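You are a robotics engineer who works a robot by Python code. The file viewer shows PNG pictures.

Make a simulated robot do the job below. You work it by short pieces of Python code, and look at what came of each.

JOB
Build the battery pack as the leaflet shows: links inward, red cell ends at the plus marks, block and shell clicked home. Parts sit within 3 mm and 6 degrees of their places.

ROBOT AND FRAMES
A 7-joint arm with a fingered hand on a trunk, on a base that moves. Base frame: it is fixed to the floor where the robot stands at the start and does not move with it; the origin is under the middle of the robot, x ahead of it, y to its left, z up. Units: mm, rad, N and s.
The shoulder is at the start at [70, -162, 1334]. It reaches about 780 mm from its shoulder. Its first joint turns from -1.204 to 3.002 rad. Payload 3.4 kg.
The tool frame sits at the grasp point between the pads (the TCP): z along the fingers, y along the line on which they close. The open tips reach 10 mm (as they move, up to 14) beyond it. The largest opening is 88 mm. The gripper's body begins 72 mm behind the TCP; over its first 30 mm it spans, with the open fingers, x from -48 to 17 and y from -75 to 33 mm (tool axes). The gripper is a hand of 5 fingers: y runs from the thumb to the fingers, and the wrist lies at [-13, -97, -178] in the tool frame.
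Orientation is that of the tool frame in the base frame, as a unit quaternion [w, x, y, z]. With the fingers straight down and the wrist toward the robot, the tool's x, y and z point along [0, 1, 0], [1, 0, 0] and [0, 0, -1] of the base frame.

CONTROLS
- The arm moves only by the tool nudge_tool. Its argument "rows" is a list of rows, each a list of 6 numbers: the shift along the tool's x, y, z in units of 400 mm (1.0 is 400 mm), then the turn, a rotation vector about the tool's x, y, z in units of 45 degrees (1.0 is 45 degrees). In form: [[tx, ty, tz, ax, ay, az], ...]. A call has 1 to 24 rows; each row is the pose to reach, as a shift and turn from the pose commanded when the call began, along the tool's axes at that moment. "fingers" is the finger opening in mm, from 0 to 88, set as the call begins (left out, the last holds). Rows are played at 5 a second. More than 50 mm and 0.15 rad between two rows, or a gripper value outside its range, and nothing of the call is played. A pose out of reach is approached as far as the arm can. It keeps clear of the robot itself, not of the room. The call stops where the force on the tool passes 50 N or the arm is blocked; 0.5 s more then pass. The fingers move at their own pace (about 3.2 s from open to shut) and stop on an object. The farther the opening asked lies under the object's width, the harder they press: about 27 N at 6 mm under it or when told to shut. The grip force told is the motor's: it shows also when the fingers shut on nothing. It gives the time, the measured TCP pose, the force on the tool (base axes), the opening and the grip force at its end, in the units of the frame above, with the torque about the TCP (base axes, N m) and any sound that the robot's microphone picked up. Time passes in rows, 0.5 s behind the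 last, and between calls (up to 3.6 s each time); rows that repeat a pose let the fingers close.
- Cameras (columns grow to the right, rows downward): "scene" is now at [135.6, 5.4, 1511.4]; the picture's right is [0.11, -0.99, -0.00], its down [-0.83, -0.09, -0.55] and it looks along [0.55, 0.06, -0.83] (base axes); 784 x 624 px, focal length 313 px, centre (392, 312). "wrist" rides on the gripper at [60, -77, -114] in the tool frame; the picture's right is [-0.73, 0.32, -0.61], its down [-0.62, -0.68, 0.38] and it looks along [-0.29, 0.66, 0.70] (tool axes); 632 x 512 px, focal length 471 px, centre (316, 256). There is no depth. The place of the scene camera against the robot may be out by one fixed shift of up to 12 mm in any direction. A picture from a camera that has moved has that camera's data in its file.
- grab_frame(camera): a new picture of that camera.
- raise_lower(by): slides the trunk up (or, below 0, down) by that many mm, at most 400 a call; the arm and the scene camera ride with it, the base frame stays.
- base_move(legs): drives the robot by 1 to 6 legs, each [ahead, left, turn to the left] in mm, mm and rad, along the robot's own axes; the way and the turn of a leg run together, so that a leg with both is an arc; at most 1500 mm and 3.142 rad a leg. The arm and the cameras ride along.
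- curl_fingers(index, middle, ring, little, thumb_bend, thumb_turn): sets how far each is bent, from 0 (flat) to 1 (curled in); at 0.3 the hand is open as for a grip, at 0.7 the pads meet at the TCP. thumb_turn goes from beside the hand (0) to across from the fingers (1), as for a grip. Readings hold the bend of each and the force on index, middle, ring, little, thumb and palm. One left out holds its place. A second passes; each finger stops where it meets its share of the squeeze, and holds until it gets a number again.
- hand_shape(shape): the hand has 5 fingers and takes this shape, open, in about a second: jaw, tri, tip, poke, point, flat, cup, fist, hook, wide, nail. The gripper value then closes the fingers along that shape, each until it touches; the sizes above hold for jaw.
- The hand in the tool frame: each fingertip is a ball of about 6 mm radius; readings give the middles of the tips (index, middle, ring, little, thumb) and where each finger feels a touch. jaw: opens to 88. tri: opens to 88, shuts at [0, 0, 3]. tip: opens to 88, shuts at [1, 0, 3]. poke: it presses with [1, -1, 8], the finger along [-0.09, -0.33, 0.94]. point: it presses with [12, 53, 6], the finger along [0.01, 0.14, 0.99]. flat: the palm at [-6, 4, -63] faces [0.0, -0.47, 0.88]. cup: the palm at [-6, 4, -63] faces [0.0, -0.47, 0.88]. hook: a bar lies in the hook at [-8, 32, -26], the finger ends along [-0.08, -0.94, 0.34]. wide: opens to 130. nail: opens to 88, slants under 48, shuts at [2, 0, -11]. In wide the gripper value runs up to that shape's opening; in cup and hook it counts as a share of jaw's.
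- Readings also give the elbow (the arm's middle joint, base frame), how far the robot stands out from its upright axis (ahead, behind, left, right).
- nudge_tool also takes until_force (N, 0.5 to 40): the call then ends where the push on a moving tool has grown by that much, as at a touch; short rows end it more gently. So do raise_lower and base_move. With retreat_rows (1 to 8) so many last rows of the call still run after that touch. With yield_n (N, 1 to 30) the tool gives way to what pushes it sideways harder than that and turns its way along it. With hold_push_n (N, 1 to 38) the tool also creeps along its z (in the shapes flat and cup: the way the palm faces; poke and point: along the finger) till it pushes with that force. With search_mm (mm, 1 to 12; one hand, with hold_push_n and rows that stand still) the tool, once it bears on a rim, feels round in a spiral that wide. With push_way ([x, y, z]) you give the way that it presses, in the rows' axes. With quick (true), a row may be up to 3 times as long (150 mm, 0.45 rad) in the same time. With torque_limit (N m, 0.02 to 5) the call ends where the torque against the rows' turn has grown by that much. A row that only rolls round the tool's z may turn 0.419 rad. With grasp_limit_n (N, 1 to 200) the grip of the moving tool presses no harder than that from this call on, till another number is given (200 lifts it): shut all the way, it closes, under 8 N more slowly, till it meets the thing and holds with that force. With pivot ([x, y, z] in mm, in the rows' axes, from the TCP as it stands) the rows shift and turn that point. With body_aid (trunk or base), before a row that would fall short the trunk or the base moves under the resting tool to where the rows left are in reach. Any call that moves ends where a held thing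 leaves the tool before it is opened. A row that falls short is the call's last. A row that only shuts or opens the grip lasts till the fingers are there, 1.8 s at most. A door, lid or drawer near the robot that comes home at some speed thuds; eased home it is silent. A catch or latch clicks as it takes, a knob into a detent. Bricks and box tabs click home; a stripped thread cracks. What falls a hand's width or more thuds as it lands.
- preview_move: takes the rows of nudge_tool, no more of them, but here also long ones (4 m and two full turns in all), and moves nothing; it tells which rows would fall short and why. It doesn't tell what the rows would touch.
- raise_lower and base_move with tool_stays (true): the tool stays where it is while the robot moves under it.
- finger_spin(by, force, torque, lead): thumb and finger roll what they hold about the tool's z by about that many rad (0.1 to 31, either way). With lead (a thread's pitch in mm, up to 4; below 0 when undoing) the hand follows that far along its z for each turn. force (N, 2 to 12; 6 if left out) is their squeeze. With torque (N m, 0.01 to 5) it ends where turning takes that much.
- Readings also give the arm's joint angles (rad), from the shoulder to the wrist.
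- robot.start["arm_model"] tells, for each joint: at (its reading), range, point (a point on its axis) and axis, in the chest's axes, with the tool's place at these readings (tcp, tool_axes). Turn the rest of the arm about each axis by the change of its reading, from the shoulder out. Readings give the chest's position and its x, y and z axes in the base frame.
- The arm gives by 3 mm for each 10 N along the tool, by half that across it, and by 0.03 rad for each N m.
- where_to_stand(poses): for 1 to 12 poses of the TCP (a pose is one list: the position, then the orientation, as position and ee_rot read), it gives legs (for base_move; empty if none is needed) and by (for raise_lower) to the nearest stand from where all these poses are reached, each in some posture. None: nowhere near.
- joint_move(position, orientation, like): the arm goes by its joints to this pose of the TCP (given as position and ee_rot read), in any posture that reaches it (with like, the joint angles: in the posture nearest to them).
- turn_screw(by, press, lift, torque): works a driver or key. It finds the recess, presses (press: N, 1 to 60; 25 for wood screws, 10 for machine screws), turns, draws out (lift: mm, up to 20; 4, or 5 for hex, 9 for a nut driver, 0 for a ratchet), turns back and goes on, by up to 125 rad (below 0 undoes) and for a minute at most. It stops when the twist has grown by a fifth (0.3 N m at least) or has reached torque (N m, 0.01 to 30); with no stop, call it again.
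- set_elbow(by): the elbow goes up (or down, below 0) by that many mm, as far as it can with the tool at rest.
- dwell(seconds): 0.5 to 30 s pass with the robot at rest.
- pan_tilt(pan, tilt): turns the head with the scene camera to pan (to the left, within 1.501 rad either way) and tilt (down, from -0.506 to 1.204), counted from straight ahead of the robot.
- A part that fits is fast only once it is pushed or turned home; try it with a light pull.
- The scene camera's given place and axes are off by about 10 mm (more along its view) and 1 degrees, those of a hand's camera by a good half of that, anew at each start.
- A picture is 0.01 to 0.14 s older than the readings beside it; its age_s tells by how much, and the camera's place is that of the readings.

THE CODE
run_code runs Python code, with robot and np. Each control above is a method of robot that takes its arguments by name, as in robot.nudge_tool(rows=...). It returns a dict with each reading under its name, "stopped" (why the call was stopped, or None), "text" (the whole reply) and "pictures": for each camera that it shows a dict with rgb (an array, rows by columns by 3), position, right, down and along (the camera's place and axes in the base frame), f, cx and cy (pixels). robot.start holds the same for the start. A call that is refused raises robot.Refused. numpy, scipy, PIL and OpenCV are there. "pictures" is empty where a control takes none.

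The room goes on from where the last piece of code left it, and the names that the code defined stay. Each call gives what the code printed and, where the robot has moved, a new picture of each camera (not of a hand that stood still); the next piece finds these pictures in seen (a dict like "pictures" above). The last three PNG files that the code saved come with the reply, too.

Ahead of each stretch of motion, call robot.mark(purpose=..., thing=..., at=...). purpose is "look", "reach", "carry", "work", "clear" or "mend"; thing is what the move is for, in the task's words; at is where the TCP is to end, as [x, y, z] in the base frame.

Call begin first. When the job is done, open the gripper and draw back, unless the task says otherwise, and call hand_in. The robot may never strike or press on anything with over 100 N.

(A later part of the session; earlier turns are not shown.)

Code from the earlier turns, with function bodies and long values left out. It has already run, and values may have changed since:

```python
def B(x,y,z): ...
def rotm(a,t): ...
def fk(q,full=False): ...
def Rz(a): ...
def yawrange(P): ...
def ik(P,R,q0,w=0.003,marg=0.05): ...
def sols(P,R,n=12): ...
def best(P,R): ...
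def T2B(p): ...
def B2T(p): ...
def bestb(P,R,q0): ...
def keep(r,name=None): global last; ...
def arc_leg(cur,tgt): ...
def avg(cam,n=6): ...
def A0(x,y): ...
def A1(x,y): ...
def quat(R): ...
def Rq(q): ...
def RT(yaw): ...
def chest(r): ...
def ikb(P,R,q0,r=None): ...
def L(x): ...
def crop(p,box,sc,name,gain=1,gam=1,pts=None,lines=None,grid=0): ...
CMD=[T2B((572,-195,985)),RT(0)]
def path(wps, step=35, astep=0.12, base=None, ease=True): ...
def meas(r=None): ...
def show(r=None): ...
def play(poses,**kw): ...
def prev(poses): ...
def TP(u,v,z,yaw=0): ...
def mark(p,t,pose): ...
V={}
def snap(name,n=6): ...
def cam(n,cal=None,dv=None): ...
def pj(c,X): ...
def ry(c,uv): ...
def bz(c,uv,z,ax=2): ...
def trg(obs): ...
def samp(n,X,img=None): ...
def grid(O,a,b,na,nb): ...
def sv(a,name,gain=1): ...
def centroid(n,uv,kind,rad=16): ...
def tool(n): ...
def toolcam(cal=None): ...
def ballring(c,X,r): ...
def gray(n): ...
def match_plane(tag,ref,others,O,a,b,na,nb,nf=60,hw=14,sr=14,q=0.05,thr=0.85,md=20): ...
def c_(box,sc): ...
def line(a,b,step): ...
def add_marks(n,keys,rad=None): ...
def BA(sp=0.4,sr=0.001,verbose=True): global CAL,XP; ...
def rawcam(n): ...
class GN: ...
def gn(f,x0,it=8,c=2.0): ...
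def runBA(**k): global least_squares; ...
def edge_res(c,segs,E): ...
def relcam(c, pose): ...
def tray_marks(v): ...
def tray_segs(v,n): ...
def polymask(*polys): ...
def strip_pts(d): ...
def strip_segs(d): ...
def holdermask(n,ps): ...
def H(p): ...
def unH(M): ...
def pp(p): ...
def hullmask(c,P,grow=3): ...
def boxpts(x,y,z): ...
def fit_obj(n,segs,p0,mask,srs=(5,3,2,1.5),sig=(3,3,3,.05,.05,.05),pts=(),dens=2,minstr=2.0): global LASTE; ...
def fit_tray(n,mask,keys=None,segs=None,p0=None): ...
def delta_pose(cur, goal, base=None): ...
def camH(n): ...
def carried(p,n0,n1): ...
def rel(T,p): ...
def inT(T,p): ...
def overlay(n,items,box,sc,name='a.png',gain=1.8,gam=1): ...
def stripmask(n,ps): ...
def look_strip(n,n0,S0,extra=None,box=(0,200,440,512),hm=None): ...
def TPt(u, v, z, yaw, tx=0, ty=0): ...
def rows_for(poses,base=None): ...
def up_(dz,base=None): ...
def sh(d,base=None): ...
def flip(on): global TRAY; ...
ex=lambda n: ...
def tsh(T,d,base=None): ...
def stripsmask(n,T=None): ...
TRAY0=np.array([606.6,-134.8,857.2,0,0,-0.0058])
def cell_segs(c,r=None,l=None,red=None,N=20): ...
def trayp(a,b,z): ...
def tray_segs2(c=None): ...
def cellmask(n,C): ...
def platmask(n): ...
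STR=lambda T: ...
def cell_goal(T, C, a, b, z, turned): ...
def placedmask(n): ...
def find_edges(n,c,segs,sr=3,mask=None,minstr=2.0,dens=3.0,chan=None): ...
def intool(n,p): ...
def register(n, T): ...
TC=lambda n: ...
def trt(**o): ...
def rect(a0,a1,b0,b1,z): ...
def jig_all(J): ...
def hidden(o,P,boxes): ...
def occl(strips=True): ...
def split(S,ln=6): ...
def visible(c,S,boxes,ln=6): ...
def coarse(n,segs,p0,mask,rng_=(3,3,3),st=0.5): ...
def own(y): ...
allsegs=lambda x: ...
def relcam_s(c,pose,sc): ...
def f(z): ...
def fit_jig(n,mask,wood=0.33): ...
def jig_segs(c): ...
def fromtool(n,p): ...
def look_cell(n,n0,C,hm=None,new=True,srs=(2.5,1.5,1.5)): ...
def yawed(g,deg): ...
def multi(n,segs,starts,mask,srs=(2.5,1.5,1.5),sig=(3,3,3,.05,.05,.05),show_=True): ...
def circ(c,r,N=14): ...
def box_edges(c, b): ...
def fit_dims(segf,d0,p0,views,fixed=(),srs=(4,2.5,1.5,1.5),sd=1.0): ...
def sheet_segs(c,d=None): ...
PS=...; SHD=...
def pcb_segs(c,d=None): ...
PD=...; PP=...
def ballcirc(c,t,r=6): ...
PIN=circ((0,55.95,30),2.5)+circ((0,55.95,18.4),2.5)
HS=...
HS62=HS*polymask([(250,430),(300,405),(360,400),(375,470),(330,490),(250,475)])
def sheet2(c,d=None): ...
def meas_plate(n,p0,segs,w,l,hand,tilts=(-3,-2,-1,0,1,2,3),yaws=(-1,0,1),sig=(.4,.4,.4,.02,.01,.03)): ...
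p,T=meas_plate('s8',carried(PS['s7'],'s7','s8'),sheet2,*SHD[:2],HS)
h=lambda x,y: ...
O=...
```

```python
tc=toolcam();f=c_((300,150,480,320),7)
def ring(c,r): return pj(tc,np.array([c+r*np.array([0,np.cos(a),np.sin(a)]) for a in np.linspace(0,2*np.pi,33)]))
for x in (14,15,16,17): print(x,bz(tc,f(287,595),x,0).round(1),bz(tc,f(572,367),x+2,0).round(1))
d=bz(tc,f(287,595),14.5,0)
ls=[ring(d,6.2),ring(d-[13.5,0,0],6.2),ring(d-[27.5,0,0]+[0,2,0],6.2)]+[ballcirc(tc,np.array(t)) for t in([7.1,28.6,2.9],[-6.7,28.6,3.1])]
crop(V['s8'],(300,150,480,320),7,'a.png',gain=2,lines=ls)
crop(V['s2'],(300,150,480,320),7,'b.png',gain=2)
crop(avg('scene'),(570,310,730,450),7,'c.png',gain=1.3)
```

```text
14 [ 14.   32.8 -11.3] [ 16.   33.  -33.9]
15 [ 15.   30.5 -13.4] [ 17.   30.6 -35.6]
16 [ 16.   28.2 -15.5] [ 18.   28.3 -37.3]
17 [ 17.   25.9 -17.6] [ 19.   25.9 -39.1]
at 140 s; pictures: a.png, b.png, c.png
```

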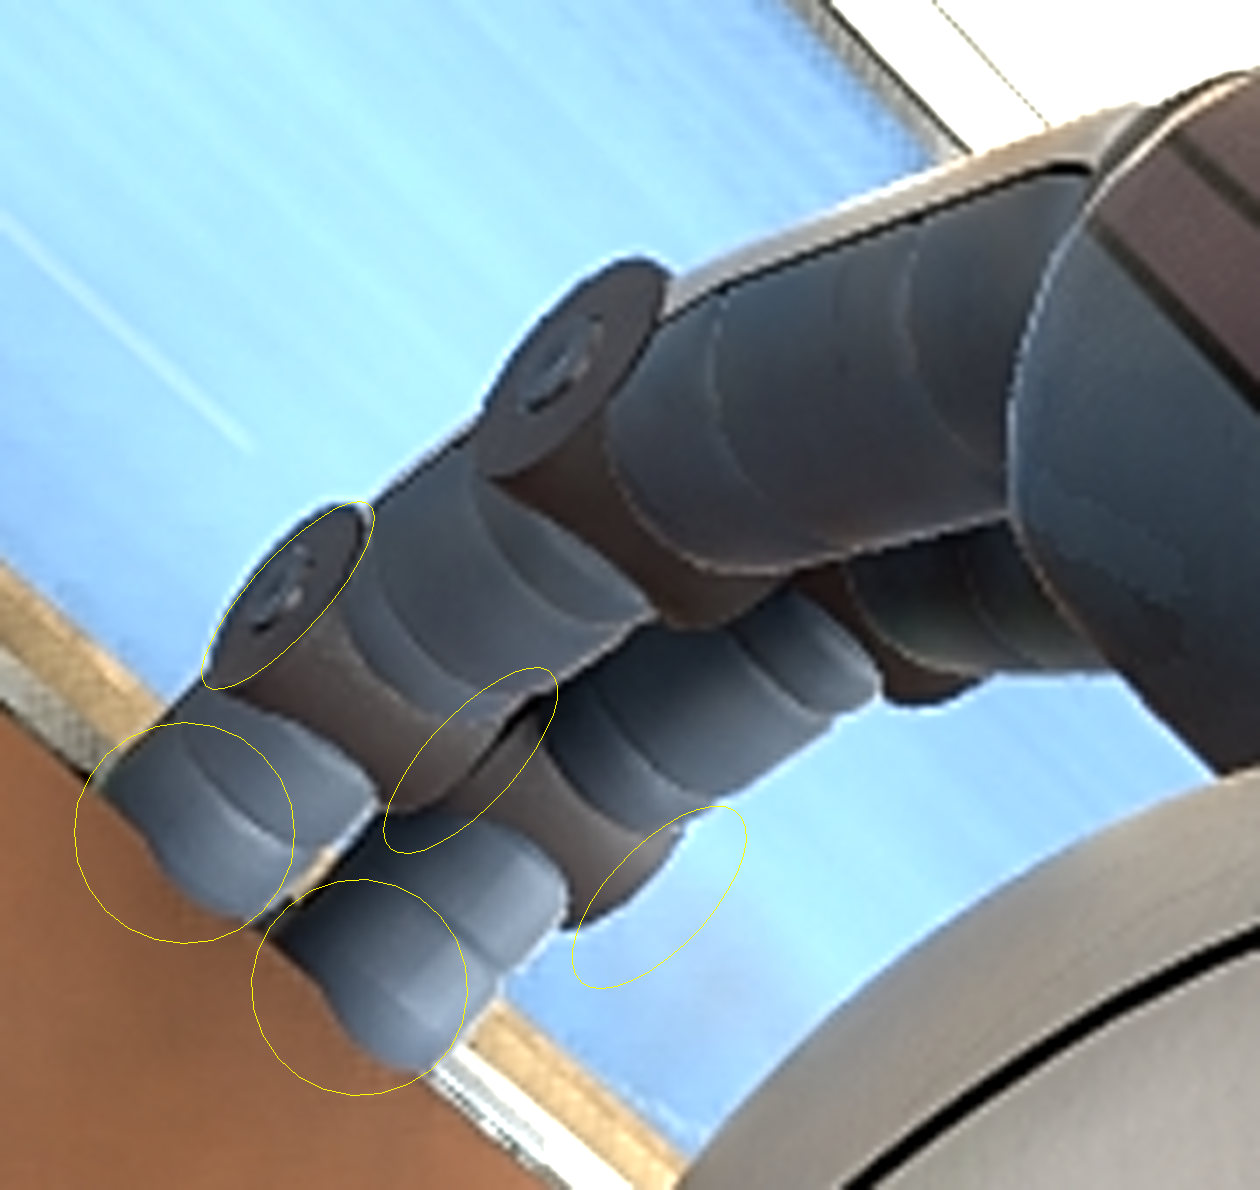

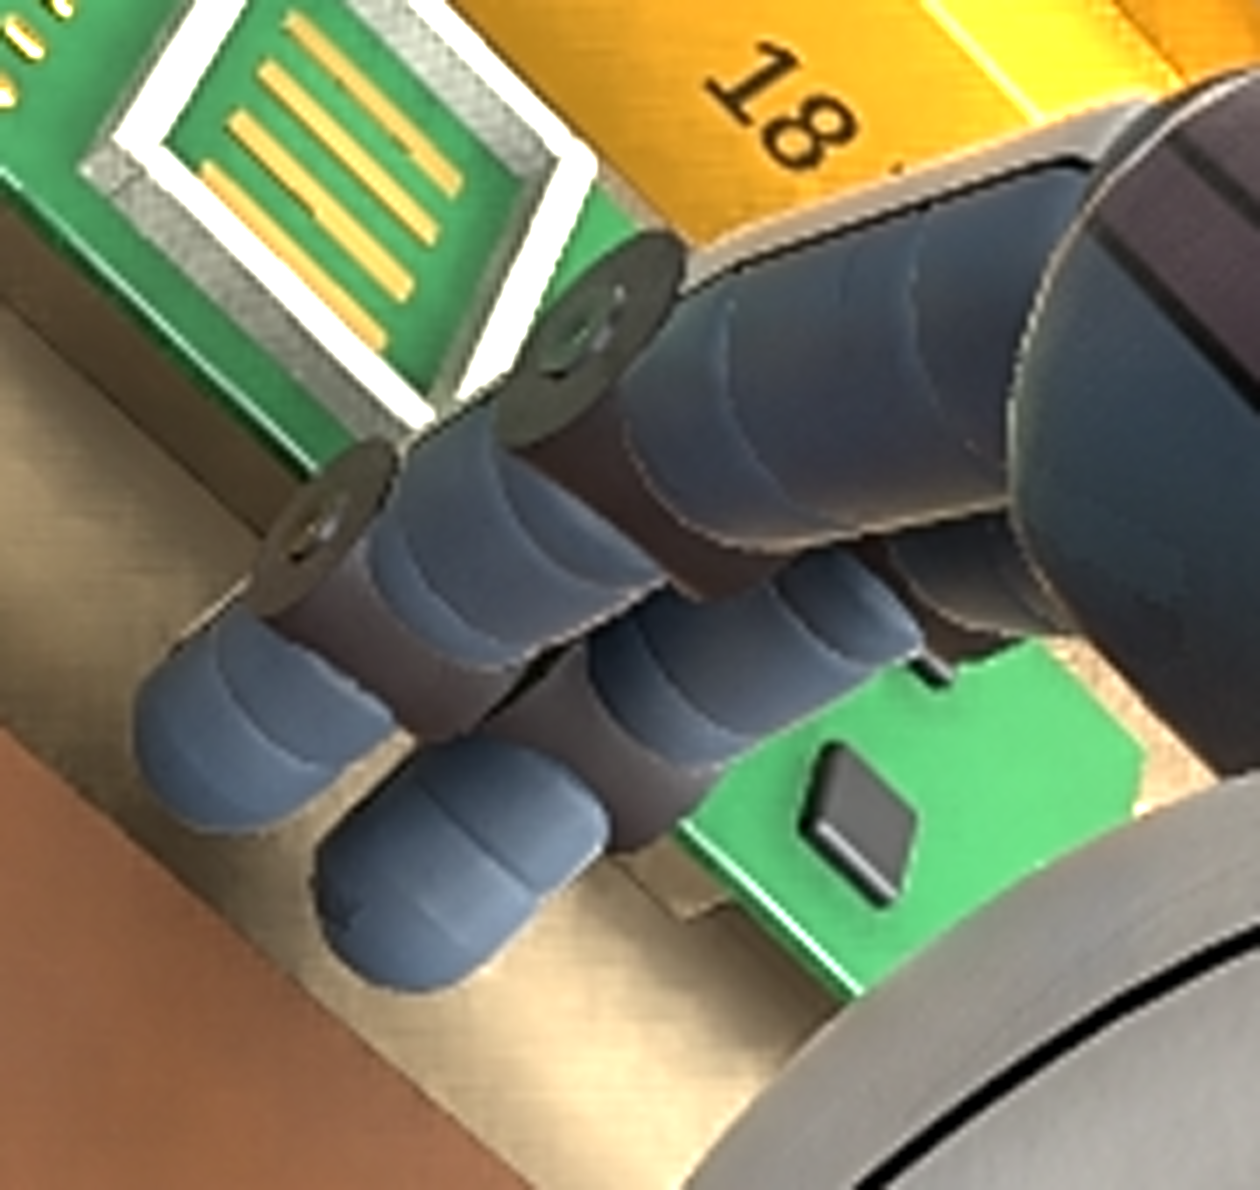

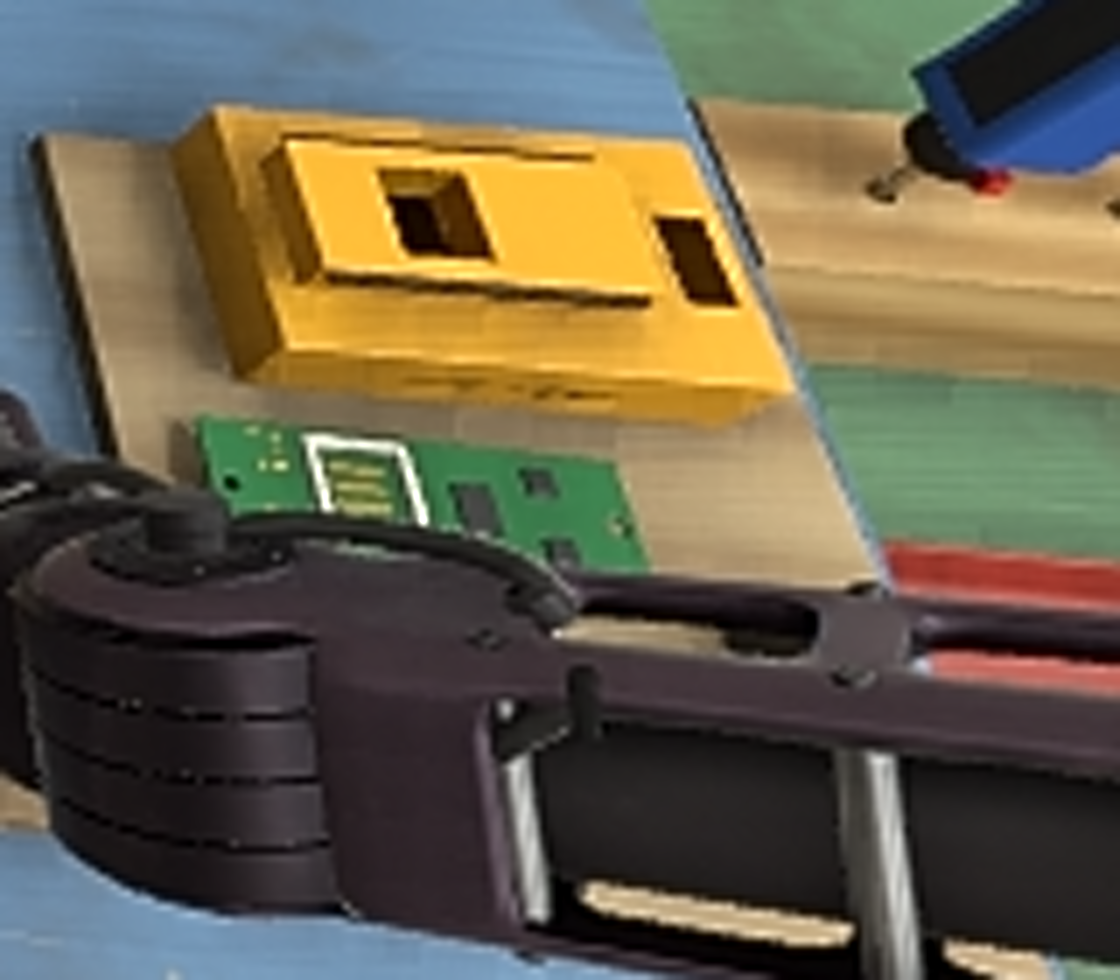

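```python
g=sh((0,-25,45))
mark('clear','brown sheet',g)
r=play([tuple(CMD)]*3+path([up_(10),g],step=14),fingers=54)
```

```text
t 142.4 stopped None | TCP [ 603.8 -159.9  929.4] cmd [ 606.6 -161.4  929.2] yaw -0.5 z [ 0.01 -0.   -1.  ] | F [ 0.3 -0.  -0.1] M [-0.   -0.04  0.01] | w 53.1 0.1 [0.1, 0.0, 0.0, 0.0, 0.0, 0.0]
  q [1.19, 1.292, -2.089, 2.108, 0.049, -0.784, 1.679] tips [[7.3, 32.5, 2.6], [-7.0, 33.0, 2.9], [-21.4, -6.0, -47.1], [-30.3, -6.7, -51.1], [0.1, -33.1, 1.4]] chest [ 227.   116.9 1333.9]
   joints allow a turn about the tool's z of [0.698, -0.698]
at 142 s; pictures: scene, wrist
```

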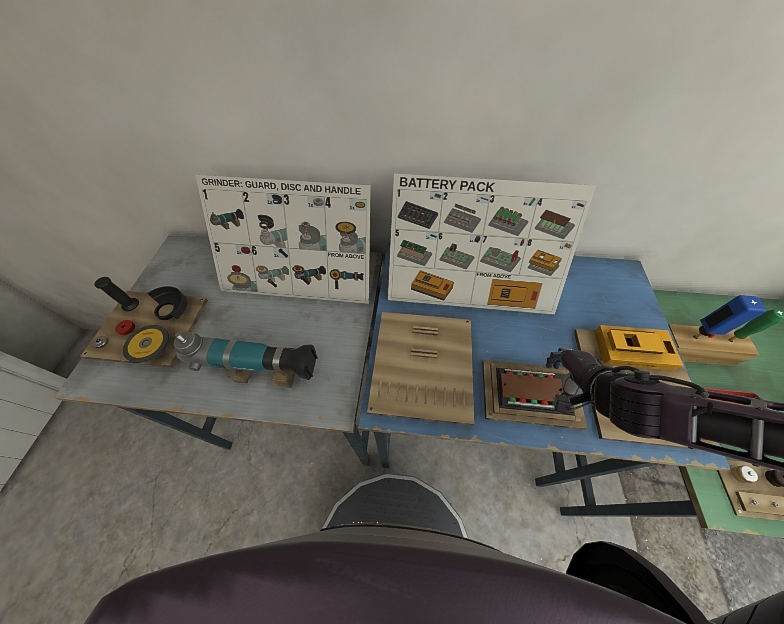

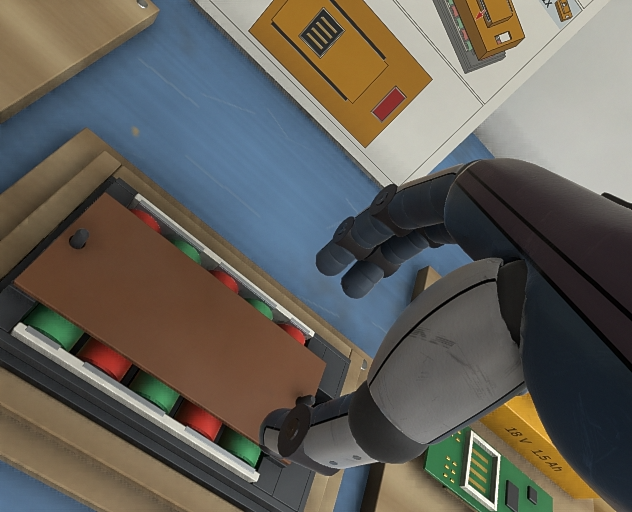

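```python
snap('s9')
p0=inT(TRAY0,(0,0,20.5,0,0,0))
T=fit_jig('s9',HS62*hullmask(relcam(cam('s9'),p0),boxpts((-26,26),(-63,63),(-2.2,0))))
p=fit_obj('s9',sheet2,inT(T,(0,0,20.5,0,0,0)),HS62,srs=(2,1.5,1.2),sig=(.2,.2,2,.02,.02,.01));print(pp(T),pp(rel(T,p)))
overlay('s9',[(inT(T,(0,0,20.5,0,0,0)),sheet2),(T,PIN)],(0,120,460,512),3,'a.png',gain=1.7)
```

```text
jig n 206 663 med 0.1 0.27
  fit n 361 med 0.13 rms 0.23 sd [0.08  0.035 0.173 0.002 0.003 0.001]
[ 606.17 -135.29  857.71    0.09    0.01   -0.34] [-0.53  0.22 21.94  0.2   0.51 -0.06]
at 142 s; pictures: a.png
```

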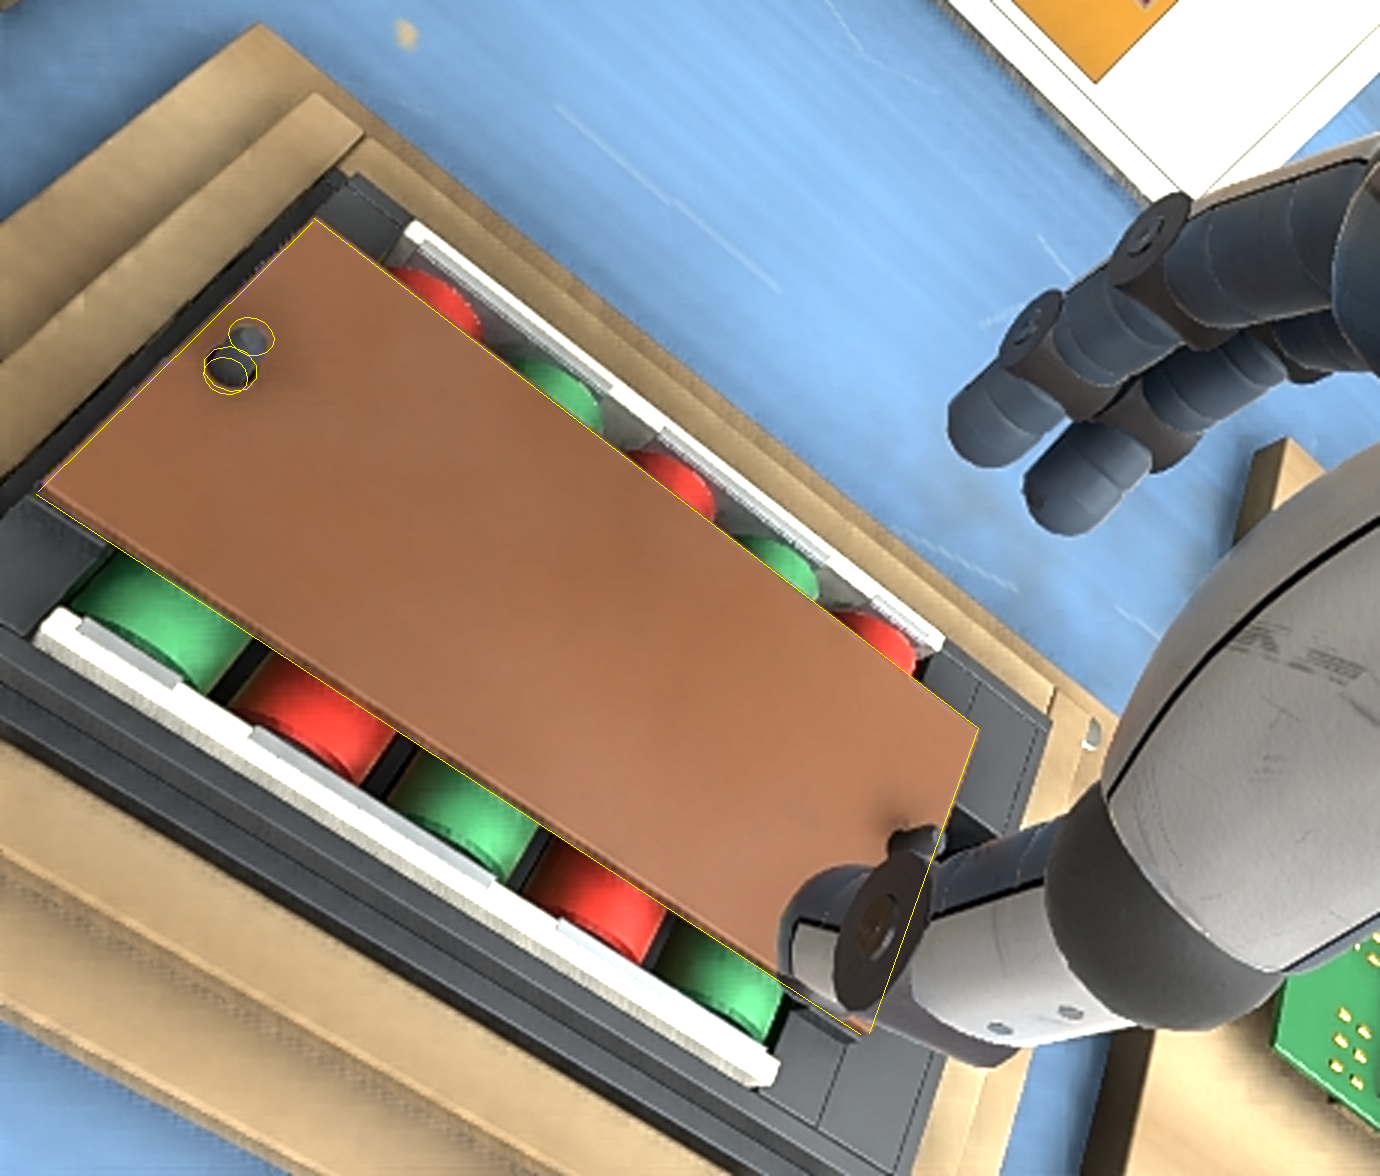

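```python
g=TP(644,-349,893,-1.4)
mark('reach','green PCB',g)
keep(robot.hand_shape(shape='tip'))
ps=path([TP(630,-290,922,-1),g],step=28);prev(ps)
r=play(ps,fingers=51)
```

```text
every row is in reach
fingertips at the last pose, as now bent (base frame): [[766.0, -105.0, 889.0], [719.0, -127.0, 931.0], [722.0, -141.0, 939.0], [724.0, -151.0, 944.0], [673.0, -134.0, 891.0]]
t 146.3 stopped None | TCP [ 643.9 -348.1  890.9] cmd [ 644. -349.  893.] yaw -1.5 z [ 0.01   0.007 -1.   ] | F [0.6 1.1 0.2] M [0.03 0.03 0.02] | w 51.7 0.1 [0.0, 0.0, 0.0, 0.0, 0.0, 0.0]
  q [1.098, 1.309, -2.021, 1.361, 0.239, -0.037, 1.464] tips [[-0.5, 30.9, 2.7], [-6.9, -2.8, -39.6], [-21.4, -6.0, -47.1], [-30.3, -6.7, -51.1], [-0.2, -32.0, 2.6]] chest [ 226.7  117.  1333.6]
   joints allow a turn about the tool's z of [2.618, -1.047]
at 146 s; pictures: scene, wrist
```

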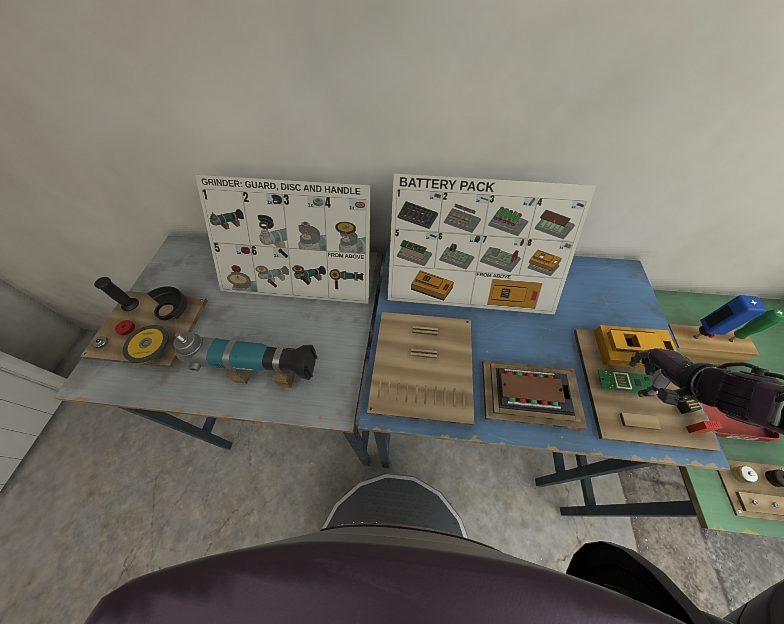

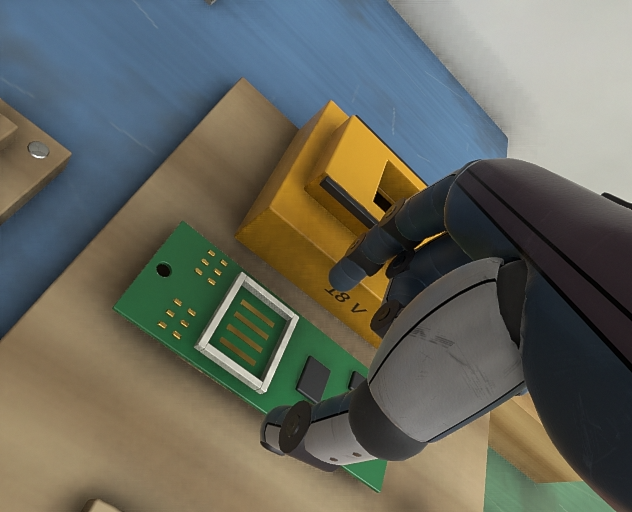

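```python
snap('p1')
crop(V['p1'],(100,210,310,420),6,'a.png',gain=1.15)
crop(V['p1'],(330,440,400,505),12,'b.png',gain=1.3)
```

```text
at 146 s; pictures: a.png, b.png
```

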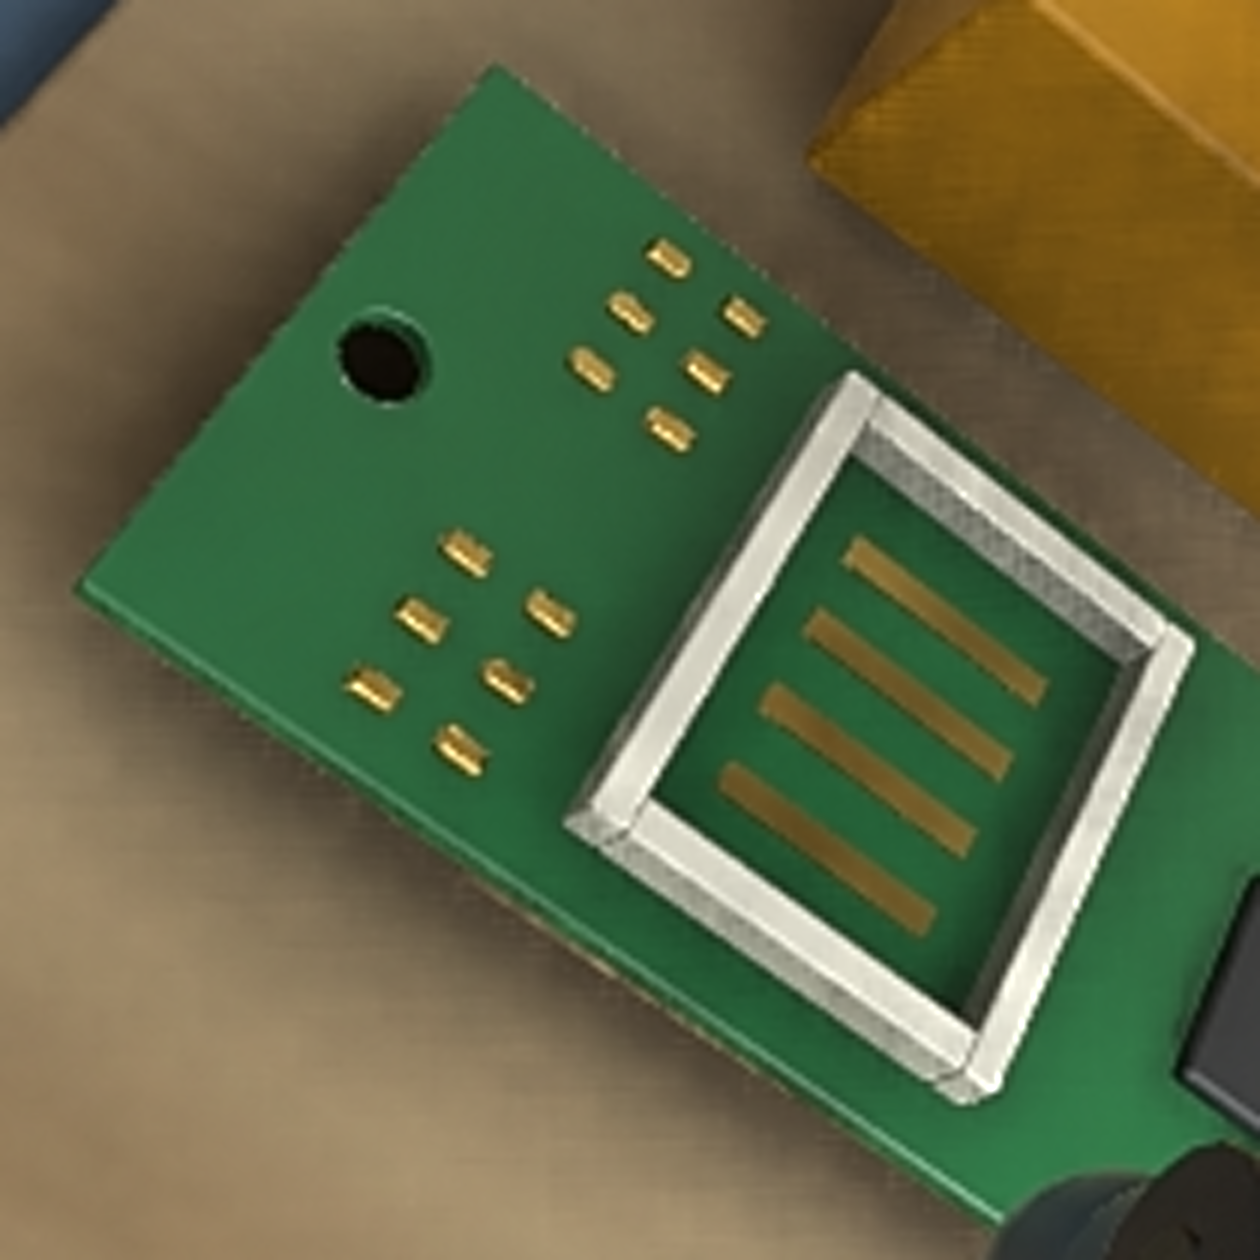

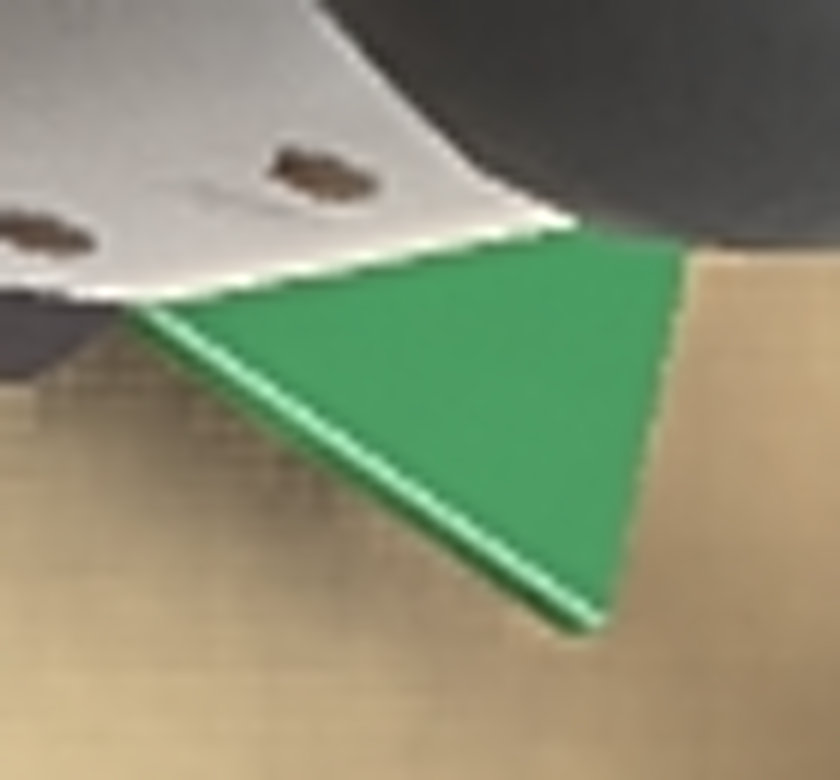

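```python
f=c_((100,210,310,420),6);f2=c_((330,440,400,505),12)
HT=polymask([(315,275),(335,245),(385,205),(470,150),(632,150),(632,512),(560,512),(520,400),(460,430),(437,443),(405,463),(372,461),(345,470),(318,472),(258,450),(258,415),(275,392),(352,385),(366,378),(366,330),(372,308),(385,290),(350,305),(325,300)])
w,l=21.7,61.5
pts=[((w,l,0),f(495,65),.3),((-w,l,0),f(85,581),.3),((-w,-l,0),f2(608,625),.3),((0,55.95,0),f(384,357),.3)]
def pcb2(c,d=None):
    w,l,t,hb,hr,sa,s1,s0,st,sh_=PD if d is None else d
    S=[((w,-l,0),(w,l,0)),((-w,-l,0),(w,-l,0)),((-w,-l,-t),(-w,l,-t)),((-w,l,-t/2),(w,l,-t/2))]+circ((0,hb,0),hr,8)
    S+=[((sa,s0,sh_),(sa,s1,sh_)),((-sa,s0,sh_),(sa,s0,sh_)),((-sa,s0,0),(-sa,s1,0)),((-sa,s1,sh_),(sa,s1,sh_))]
    a=sa-st
    S+=[((-a,s0+st,sh_),(-a,s1-st,sh_)),((-a,s1-st,sh_),(a,s1-st,sh_)),((-a,s0+st,sh_),(a,s0+st,sh_)),((a,s0+st,0),(a,s1-st-2,0))]
    return S
PD=np.array([21.7,61.5,1.6,55.95,2.9,17.3,32.9,3.3,2.6,4.0])
o=gn(lambda x:np.concatenate([(pj(relcam(cam('p1'),x),np.array(P))-u)/s_ for P,u,s_ in pts]+[x[3:5]/0.004]),PP['w1'].copy(),c=5);p=o.x;print(pp(p))
c=relcam(cam('p1'),p)
for u in [(853,370),(1196,643),(1002,1087),(588,805),(868,424),(1150,652),(976,1030),(646,796)]:print(bz(c,f(*u),4).round(1))
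for u in [(565,822),(965,1106),(852,455),(1122,665)]:print(bz(c,f(*u),0).round(1))
d,P=fit_dims(pcb2,PD,p,{'p1':HT,'s1':HS62,'s2':HS62,'s9':HS62},fixed=(1,3),sd=0.3,srs=(2,1.5,1.2))
overlay('p1',[(P['p1'],lambda c:pcb2(c,d))],(100,210,400,500),4,'a.png',gain=1.15)
print(pp(intool('p1',P['p1'])))
```

```text
[ 643.86 -349.62  862.75   -0.08    0.2    -1.52]
[17.3 32.6  4. ]
[17.3  2.9  4. ]
[-16.9   2.7   4. ]
[-17.5  32.8   4. ]
[14.7 30.   4. ]
[14.4  5.6  4. ]
[-14.9   5.7   4. ]
[-15.   30.2   4. ]
[-17.1  32.5   0. ]
[-17.2   2.6   0. ]
[14.9 28.8  0. ]
[15.   5.4  0. ]
dims [21.52 61.5   1.02 55.95  2.89 17.42 32.68  2.8   2.54  3.79] [0.05 0.01 0.05 0.01 0.05 0.04 0.04 0.06 0.02 0.03]
  p1 [ 643.66 -349.48  863.12    0.16    0.22   -1.46] 573 0.06
  s1 [ 646.04 -350.17  864.89   -0.06    0.18   -1.49] 318 0.09
  s2 [ 643.98 -349.39  863.74    0.07    0.27   -1.6 ] 290 0.12
  s9 [ 645.2  -350.56  862.84    0.05    0.17   -1.49] 257 0.15
[ -3.27   0.94  27.33 179.67  -0.63  90.03]
at 146 s; pictures: a.png
```

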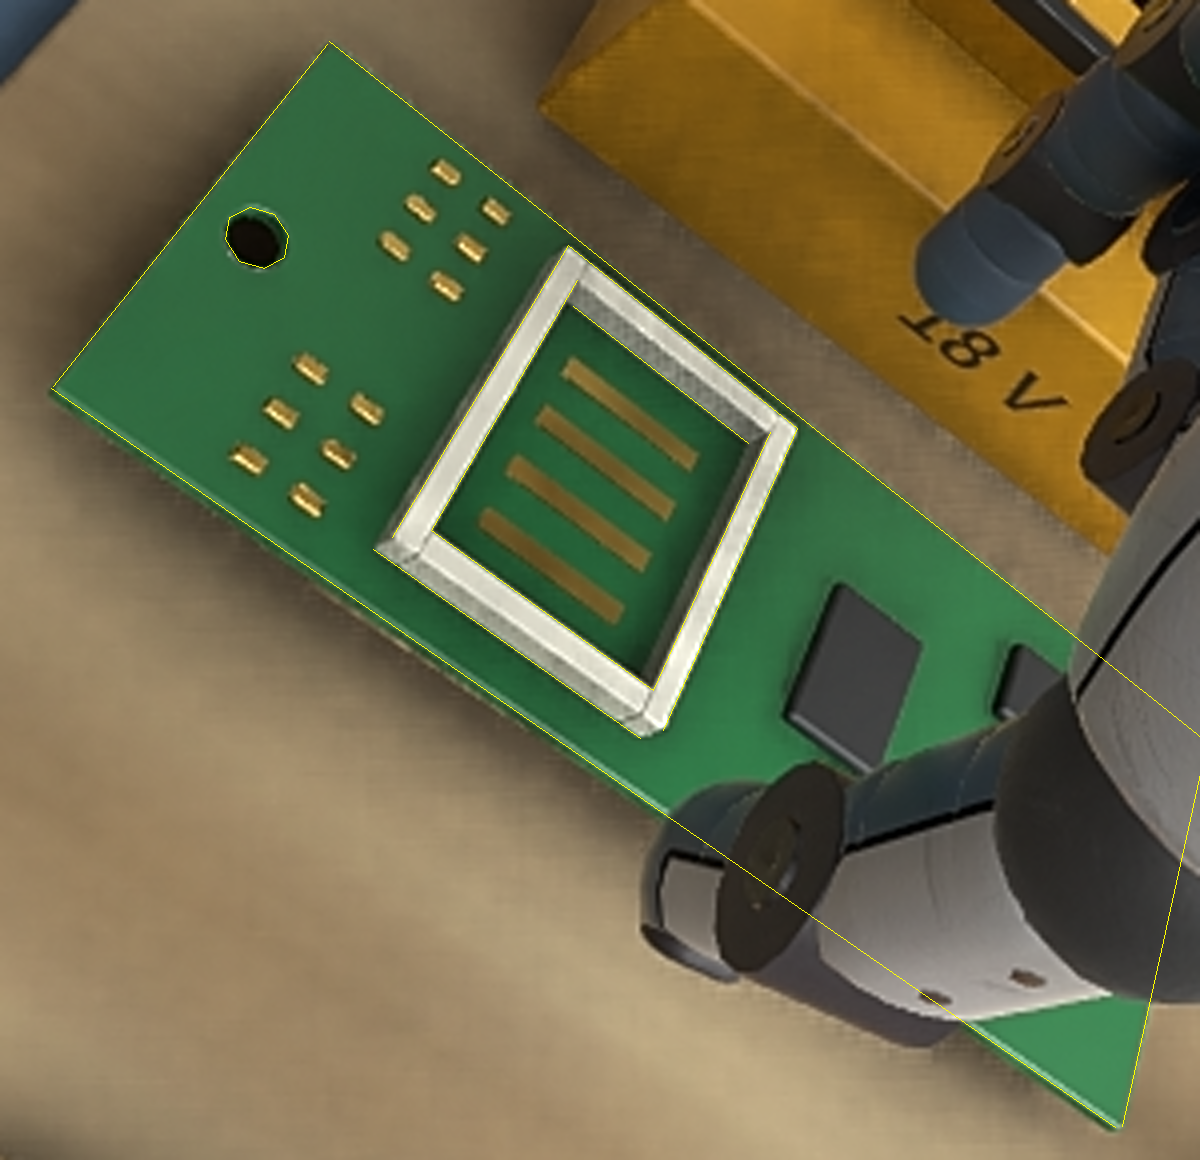

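```python
PD=d.copy();PP.update(P)
g=sh((-0.4,-1.4,-24.6))
mark('reach','green PCB',g)
r=play(path([sh((-0.4,-1.3,-10)),g],step=5),until_force=2)
```

```text
t 148.2 stopped None | TCP [ 642.6 -350.3  865.9] cmd [ 643.6 -350.4  868.4] yaw -1.5 z [ 0.01   0.007 -1.   ] | F [-0.4  0.  -0.7] M [ 0.01 -0.03  0.02] | w 51.7 0.1 [0.0, 0.0, 0.0, 0.0, 0.1, 0.0]
  q [0.874, 1.262, -1.803, 1.26, 0.209, -0.003, 1.452] tips [[-0.5, 30.9, 2.7], [-6.9, -2.8, -39.6], [-21.4, -6.0, -47.1], [-30.3, -6.7, -51.1], [-0.2, -32.0, 2.6]] chest [ 226.6  117.2 1333.6]
   joints allow a turn about the tool's z of [2.618, -0.873]
at 148 s; pictures: scene, wrist
```

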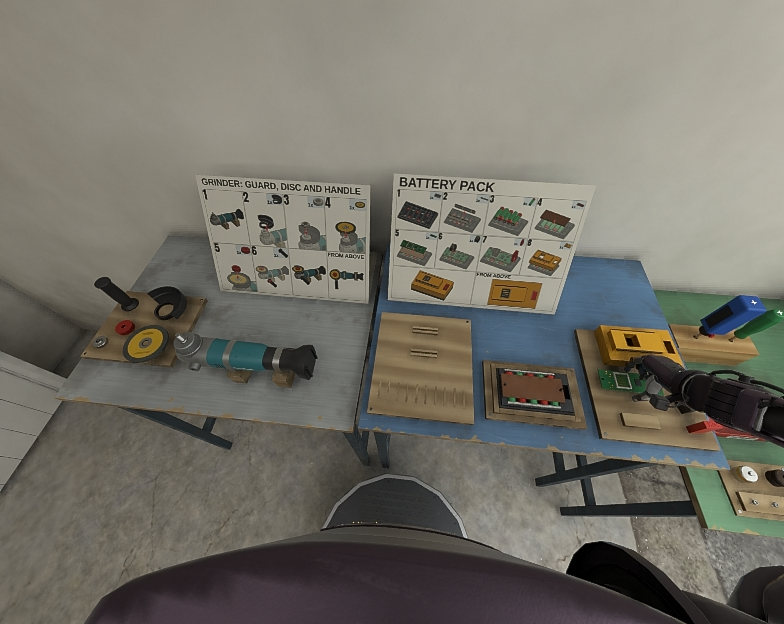

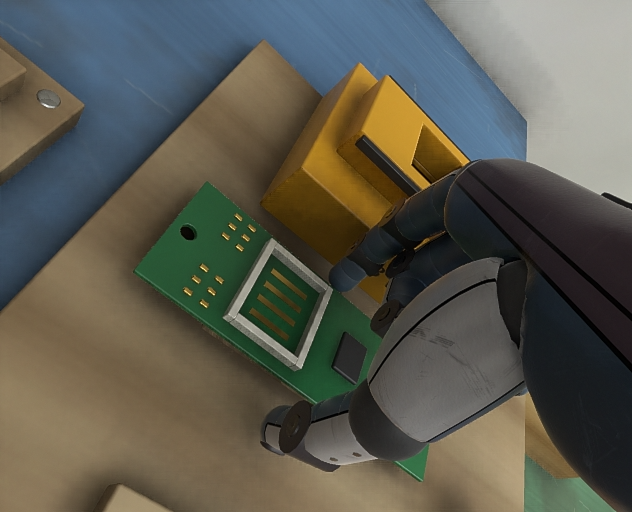

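```python
snap('p2')
p=coarse('p2',pcb2(None),PP['p1'],HT)
p=fit_obj('p2',pcb2,p,HT,srs=(2,1.5,1.2),sig=(3,3,3,.004,.004,.02));PP['p2']=p
print(pp(p),pp(intool('p2',p)))
overlay('p2',[(p,pcb2)],(100,150,460,512),3,'a.png',gain=1.15)
```

```text
fit n 543 med 0.07 rms 0.23 sd [0.033 0.018 0.041 0.001 0.001 0.001]
[ 644.55 -349.52  864.4     0.25    0.24   -1.43] [ -0.09   2.69   3.26 179.75  -0.63  89.97]
at 148 s; pictures: a.png
```

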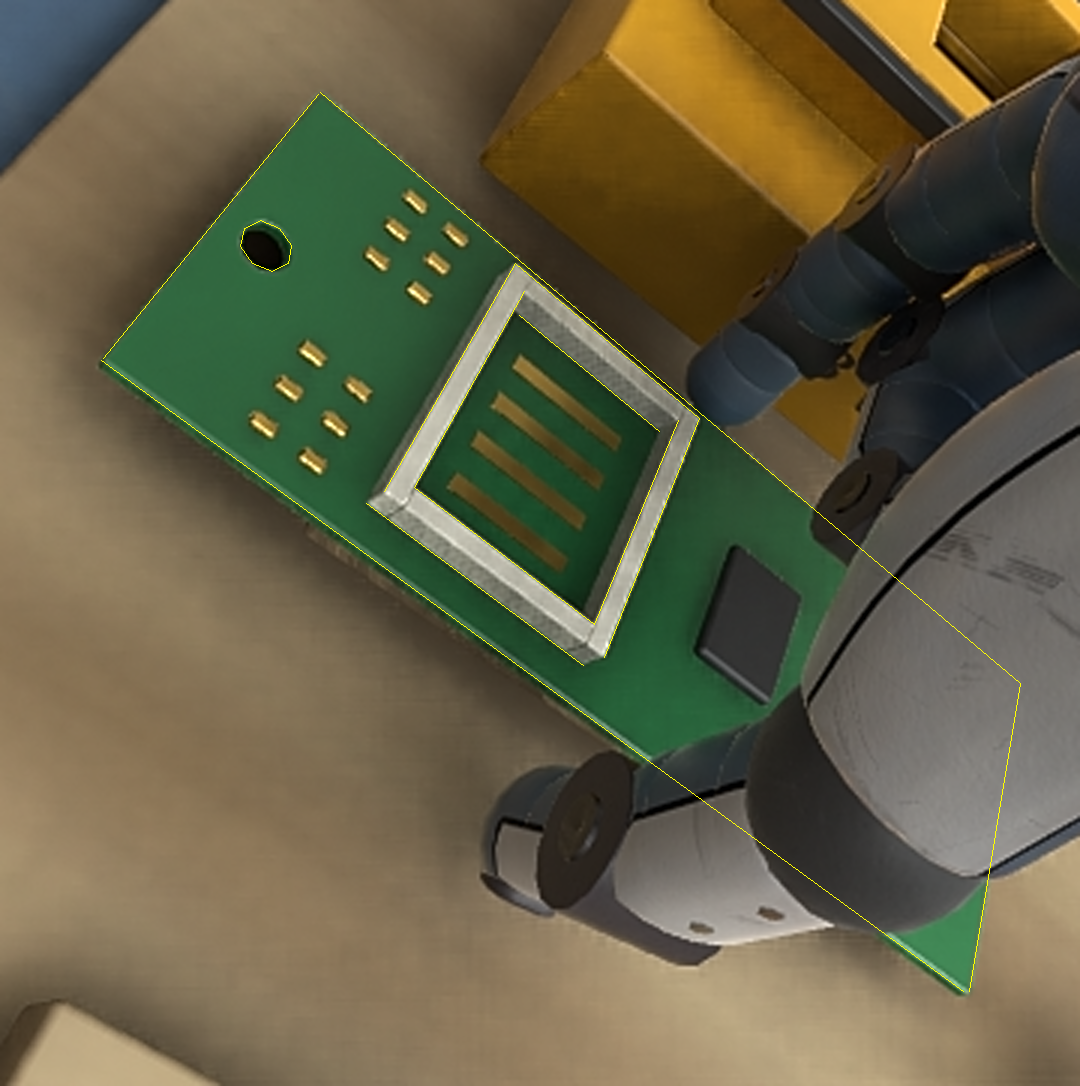

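```python
g=sh((1.8,0.6,-1.2))
mark('reach','green PCB',g)
r=play([sh((0.6,0.6,-1.2))]+[g]*4,fingers=0,grasp_limit_n=10)
```

```text
t 149.6 stopped None | TCP [ 643.6 -348.7  864.4] cmd [ 645.4 -349.8  867.2] yaw -1.5 z [ 0.01   0.007 -1.   ] | F [ 0.  -0.5  0.6] M [-0.02  0.05  0.01] | w 38.2 10.0 [9.9, 0.1, 0.0, 0.0, 9.7, 0.0]
  q [0.867, 1.253, -1.796, 1.251, 0.211, -0.002, 1.45] tips [[0.4, 24.1, 2.8], [-7.8, -2.6, -46.2], [-21.1, -5.8, -51.0], [-30.4, -7.5, -55.6], [0.3, -26.6, 2.1]] chest [ 226.6  117.1 1333.6]
   mean force [-0.06, -0.02, 0.58]
   touch [[0.8, 20.7, 2.9], None, None, None, [-0.1, -23.0, 3.3]]
   joints allow a turn about the tool's z of [2.618, -0.873]
at 150 s; pictures: scene, wrist
```

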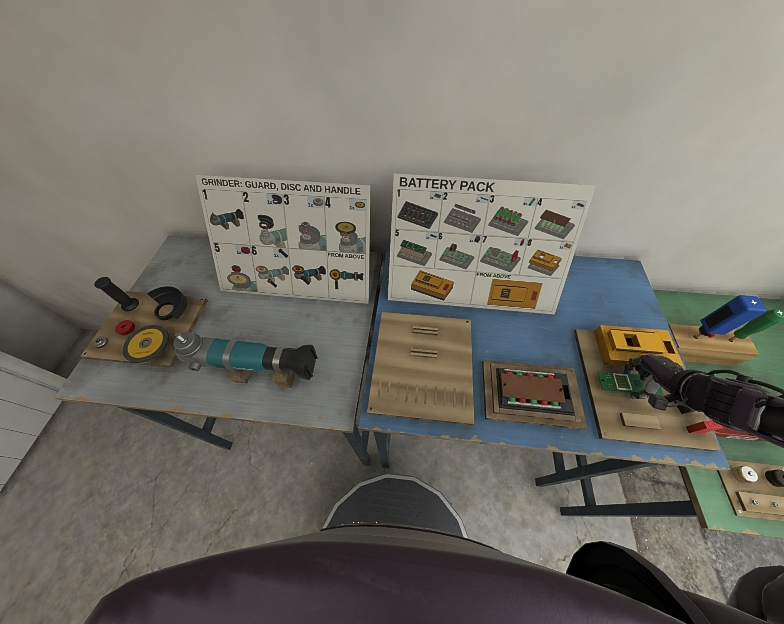

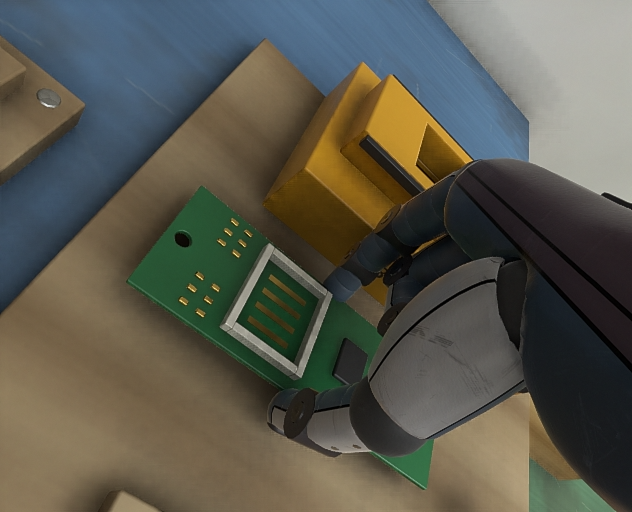

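```python
snap('p3')
HT=HT*polymask([(308,285),(330,255),(360,290),(340,310),(318,305)],[(265,410),(285,380),(355,378),(350,440),(270,440)])
p=coarse('p3',pcb2(None),PP['p2'],HT)
p=multi('p3',pcb2,[inT(p,(0,0,0,0,0,np.radians(y))) for y in(-3,-2,-1,0,1,2,3)],HT,srs=(2.5,1.5,1.2),sig=(3,3,3,.02,.02,.03));PP['p3']=p
print(pp(p),pp(intool('p3',p)))
overlay('p3',[(p,pcb2)],(100,150,460,512),3,'a.png',gain=1.15)
```

```text
489.9 [  0.07  -1.1    1.23 179.73  -0.85  89.1 ]
487.7 [  0.07  -1.12   1.22 179.72  -0.81  89.1 ]
487.6 [  0.07  -1.12   1.22 179.72  -0.81  89.11]
487.6 [  0.07  -1.12   1.22 179.72  -0.81  89.11]
[ 641.54 -348.66  864.5     0.2     0.4    -0.53] [  0.07  -1.1    1.23 179.73  -0.85  89.1 ]
at 150 s; pictures: a.png
```

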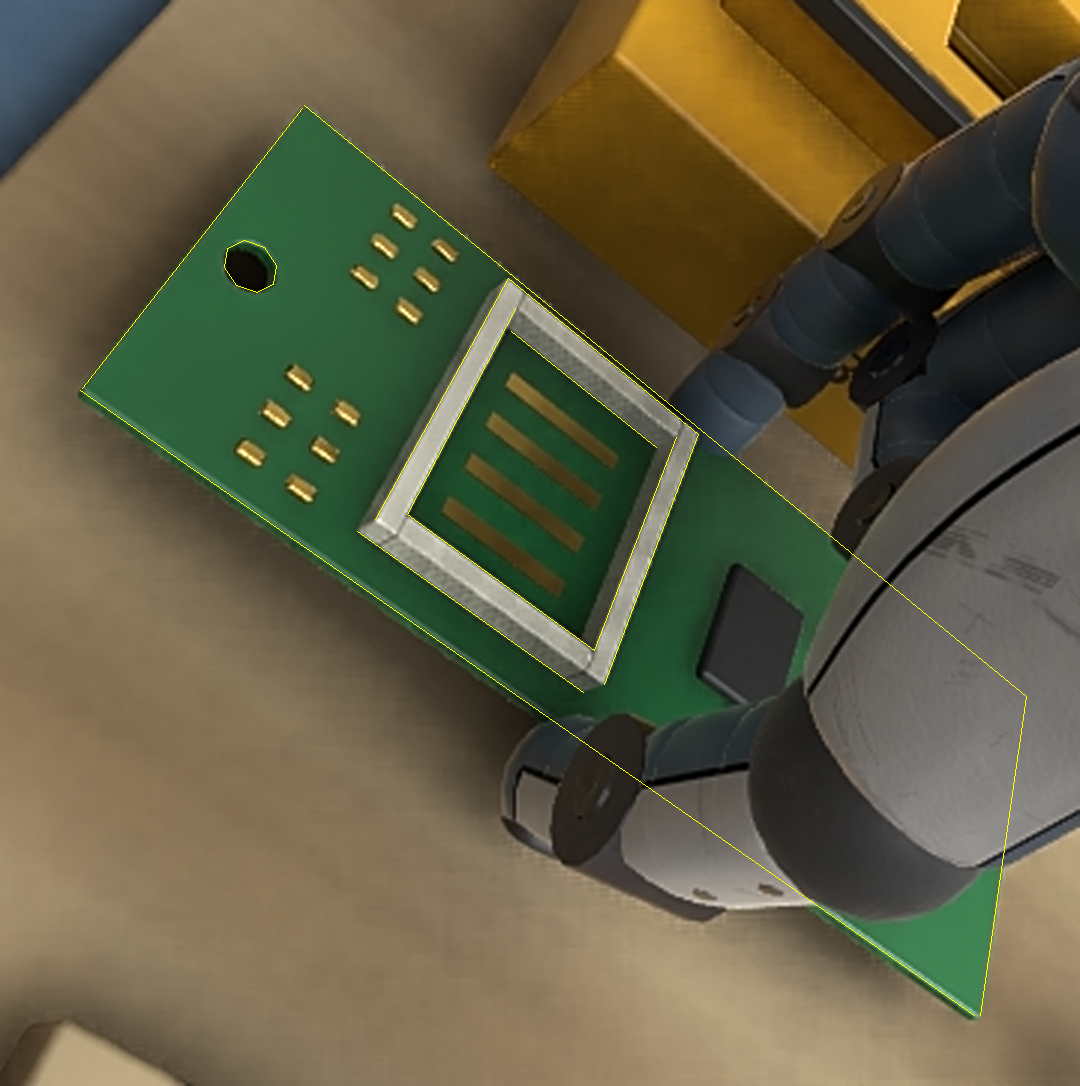

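```python
t=trayp(1.1,0,42)
g=TP(t[0],t[1],t[2],-1.1)
ps=path([sh((-0.5,0,8)),sh((-3,5,28)),TP(630,-285,907,-1.3),TP(t[0]+3,t[1]-35,907,-1.1),g],step=16)
print(len(ps));prev(ps)
mark('carry','green PCB',g)
r=play(ps)
```

```text
17
every row is in reach
fingertips at the last pose, as now bent (base frame): [[640.0, 79.0, 896.0], [616.0, 64.0, 944.0], [618.0, 50.0, 949.0], [620.0, 41.0, 954.0], [592.0, 64.0, 896.0]]
t 153.5 stopped None | TCP [ 606.3 -133.4  897.5] cmd [ 607.7 -134.8  899.2] yaw -1.4 z [ 0.008  0.006 -1.   ] | F [-0.1 -0.5 -1.2] M [-0.02 -0.03 -0.01] | w 37.1 9.8 [9.5, 0.0, 0.0, 0.1, 9.5, 0.0]
  q [0.998, 1.171, -1.958, 2.04, -0.017, -0.855, 1.751] tips [[0.4, 24.1, 2.8], [-7.4, -0.4, -50.1], [-20.8, -4.3, -55.6], [-31.5, -5.1, -59.2], [1.0, -27.2, 3.4]] chest [ 226.1  118.4 1335. ]
   touch [[0.7, 20.7, 2.7], None, None, None, [1.2, -23.5, 3.1]]
   joints allow a turn about the tool's z of [0.698, -5.585]
at 153 s; pictures: scene, wrist
```

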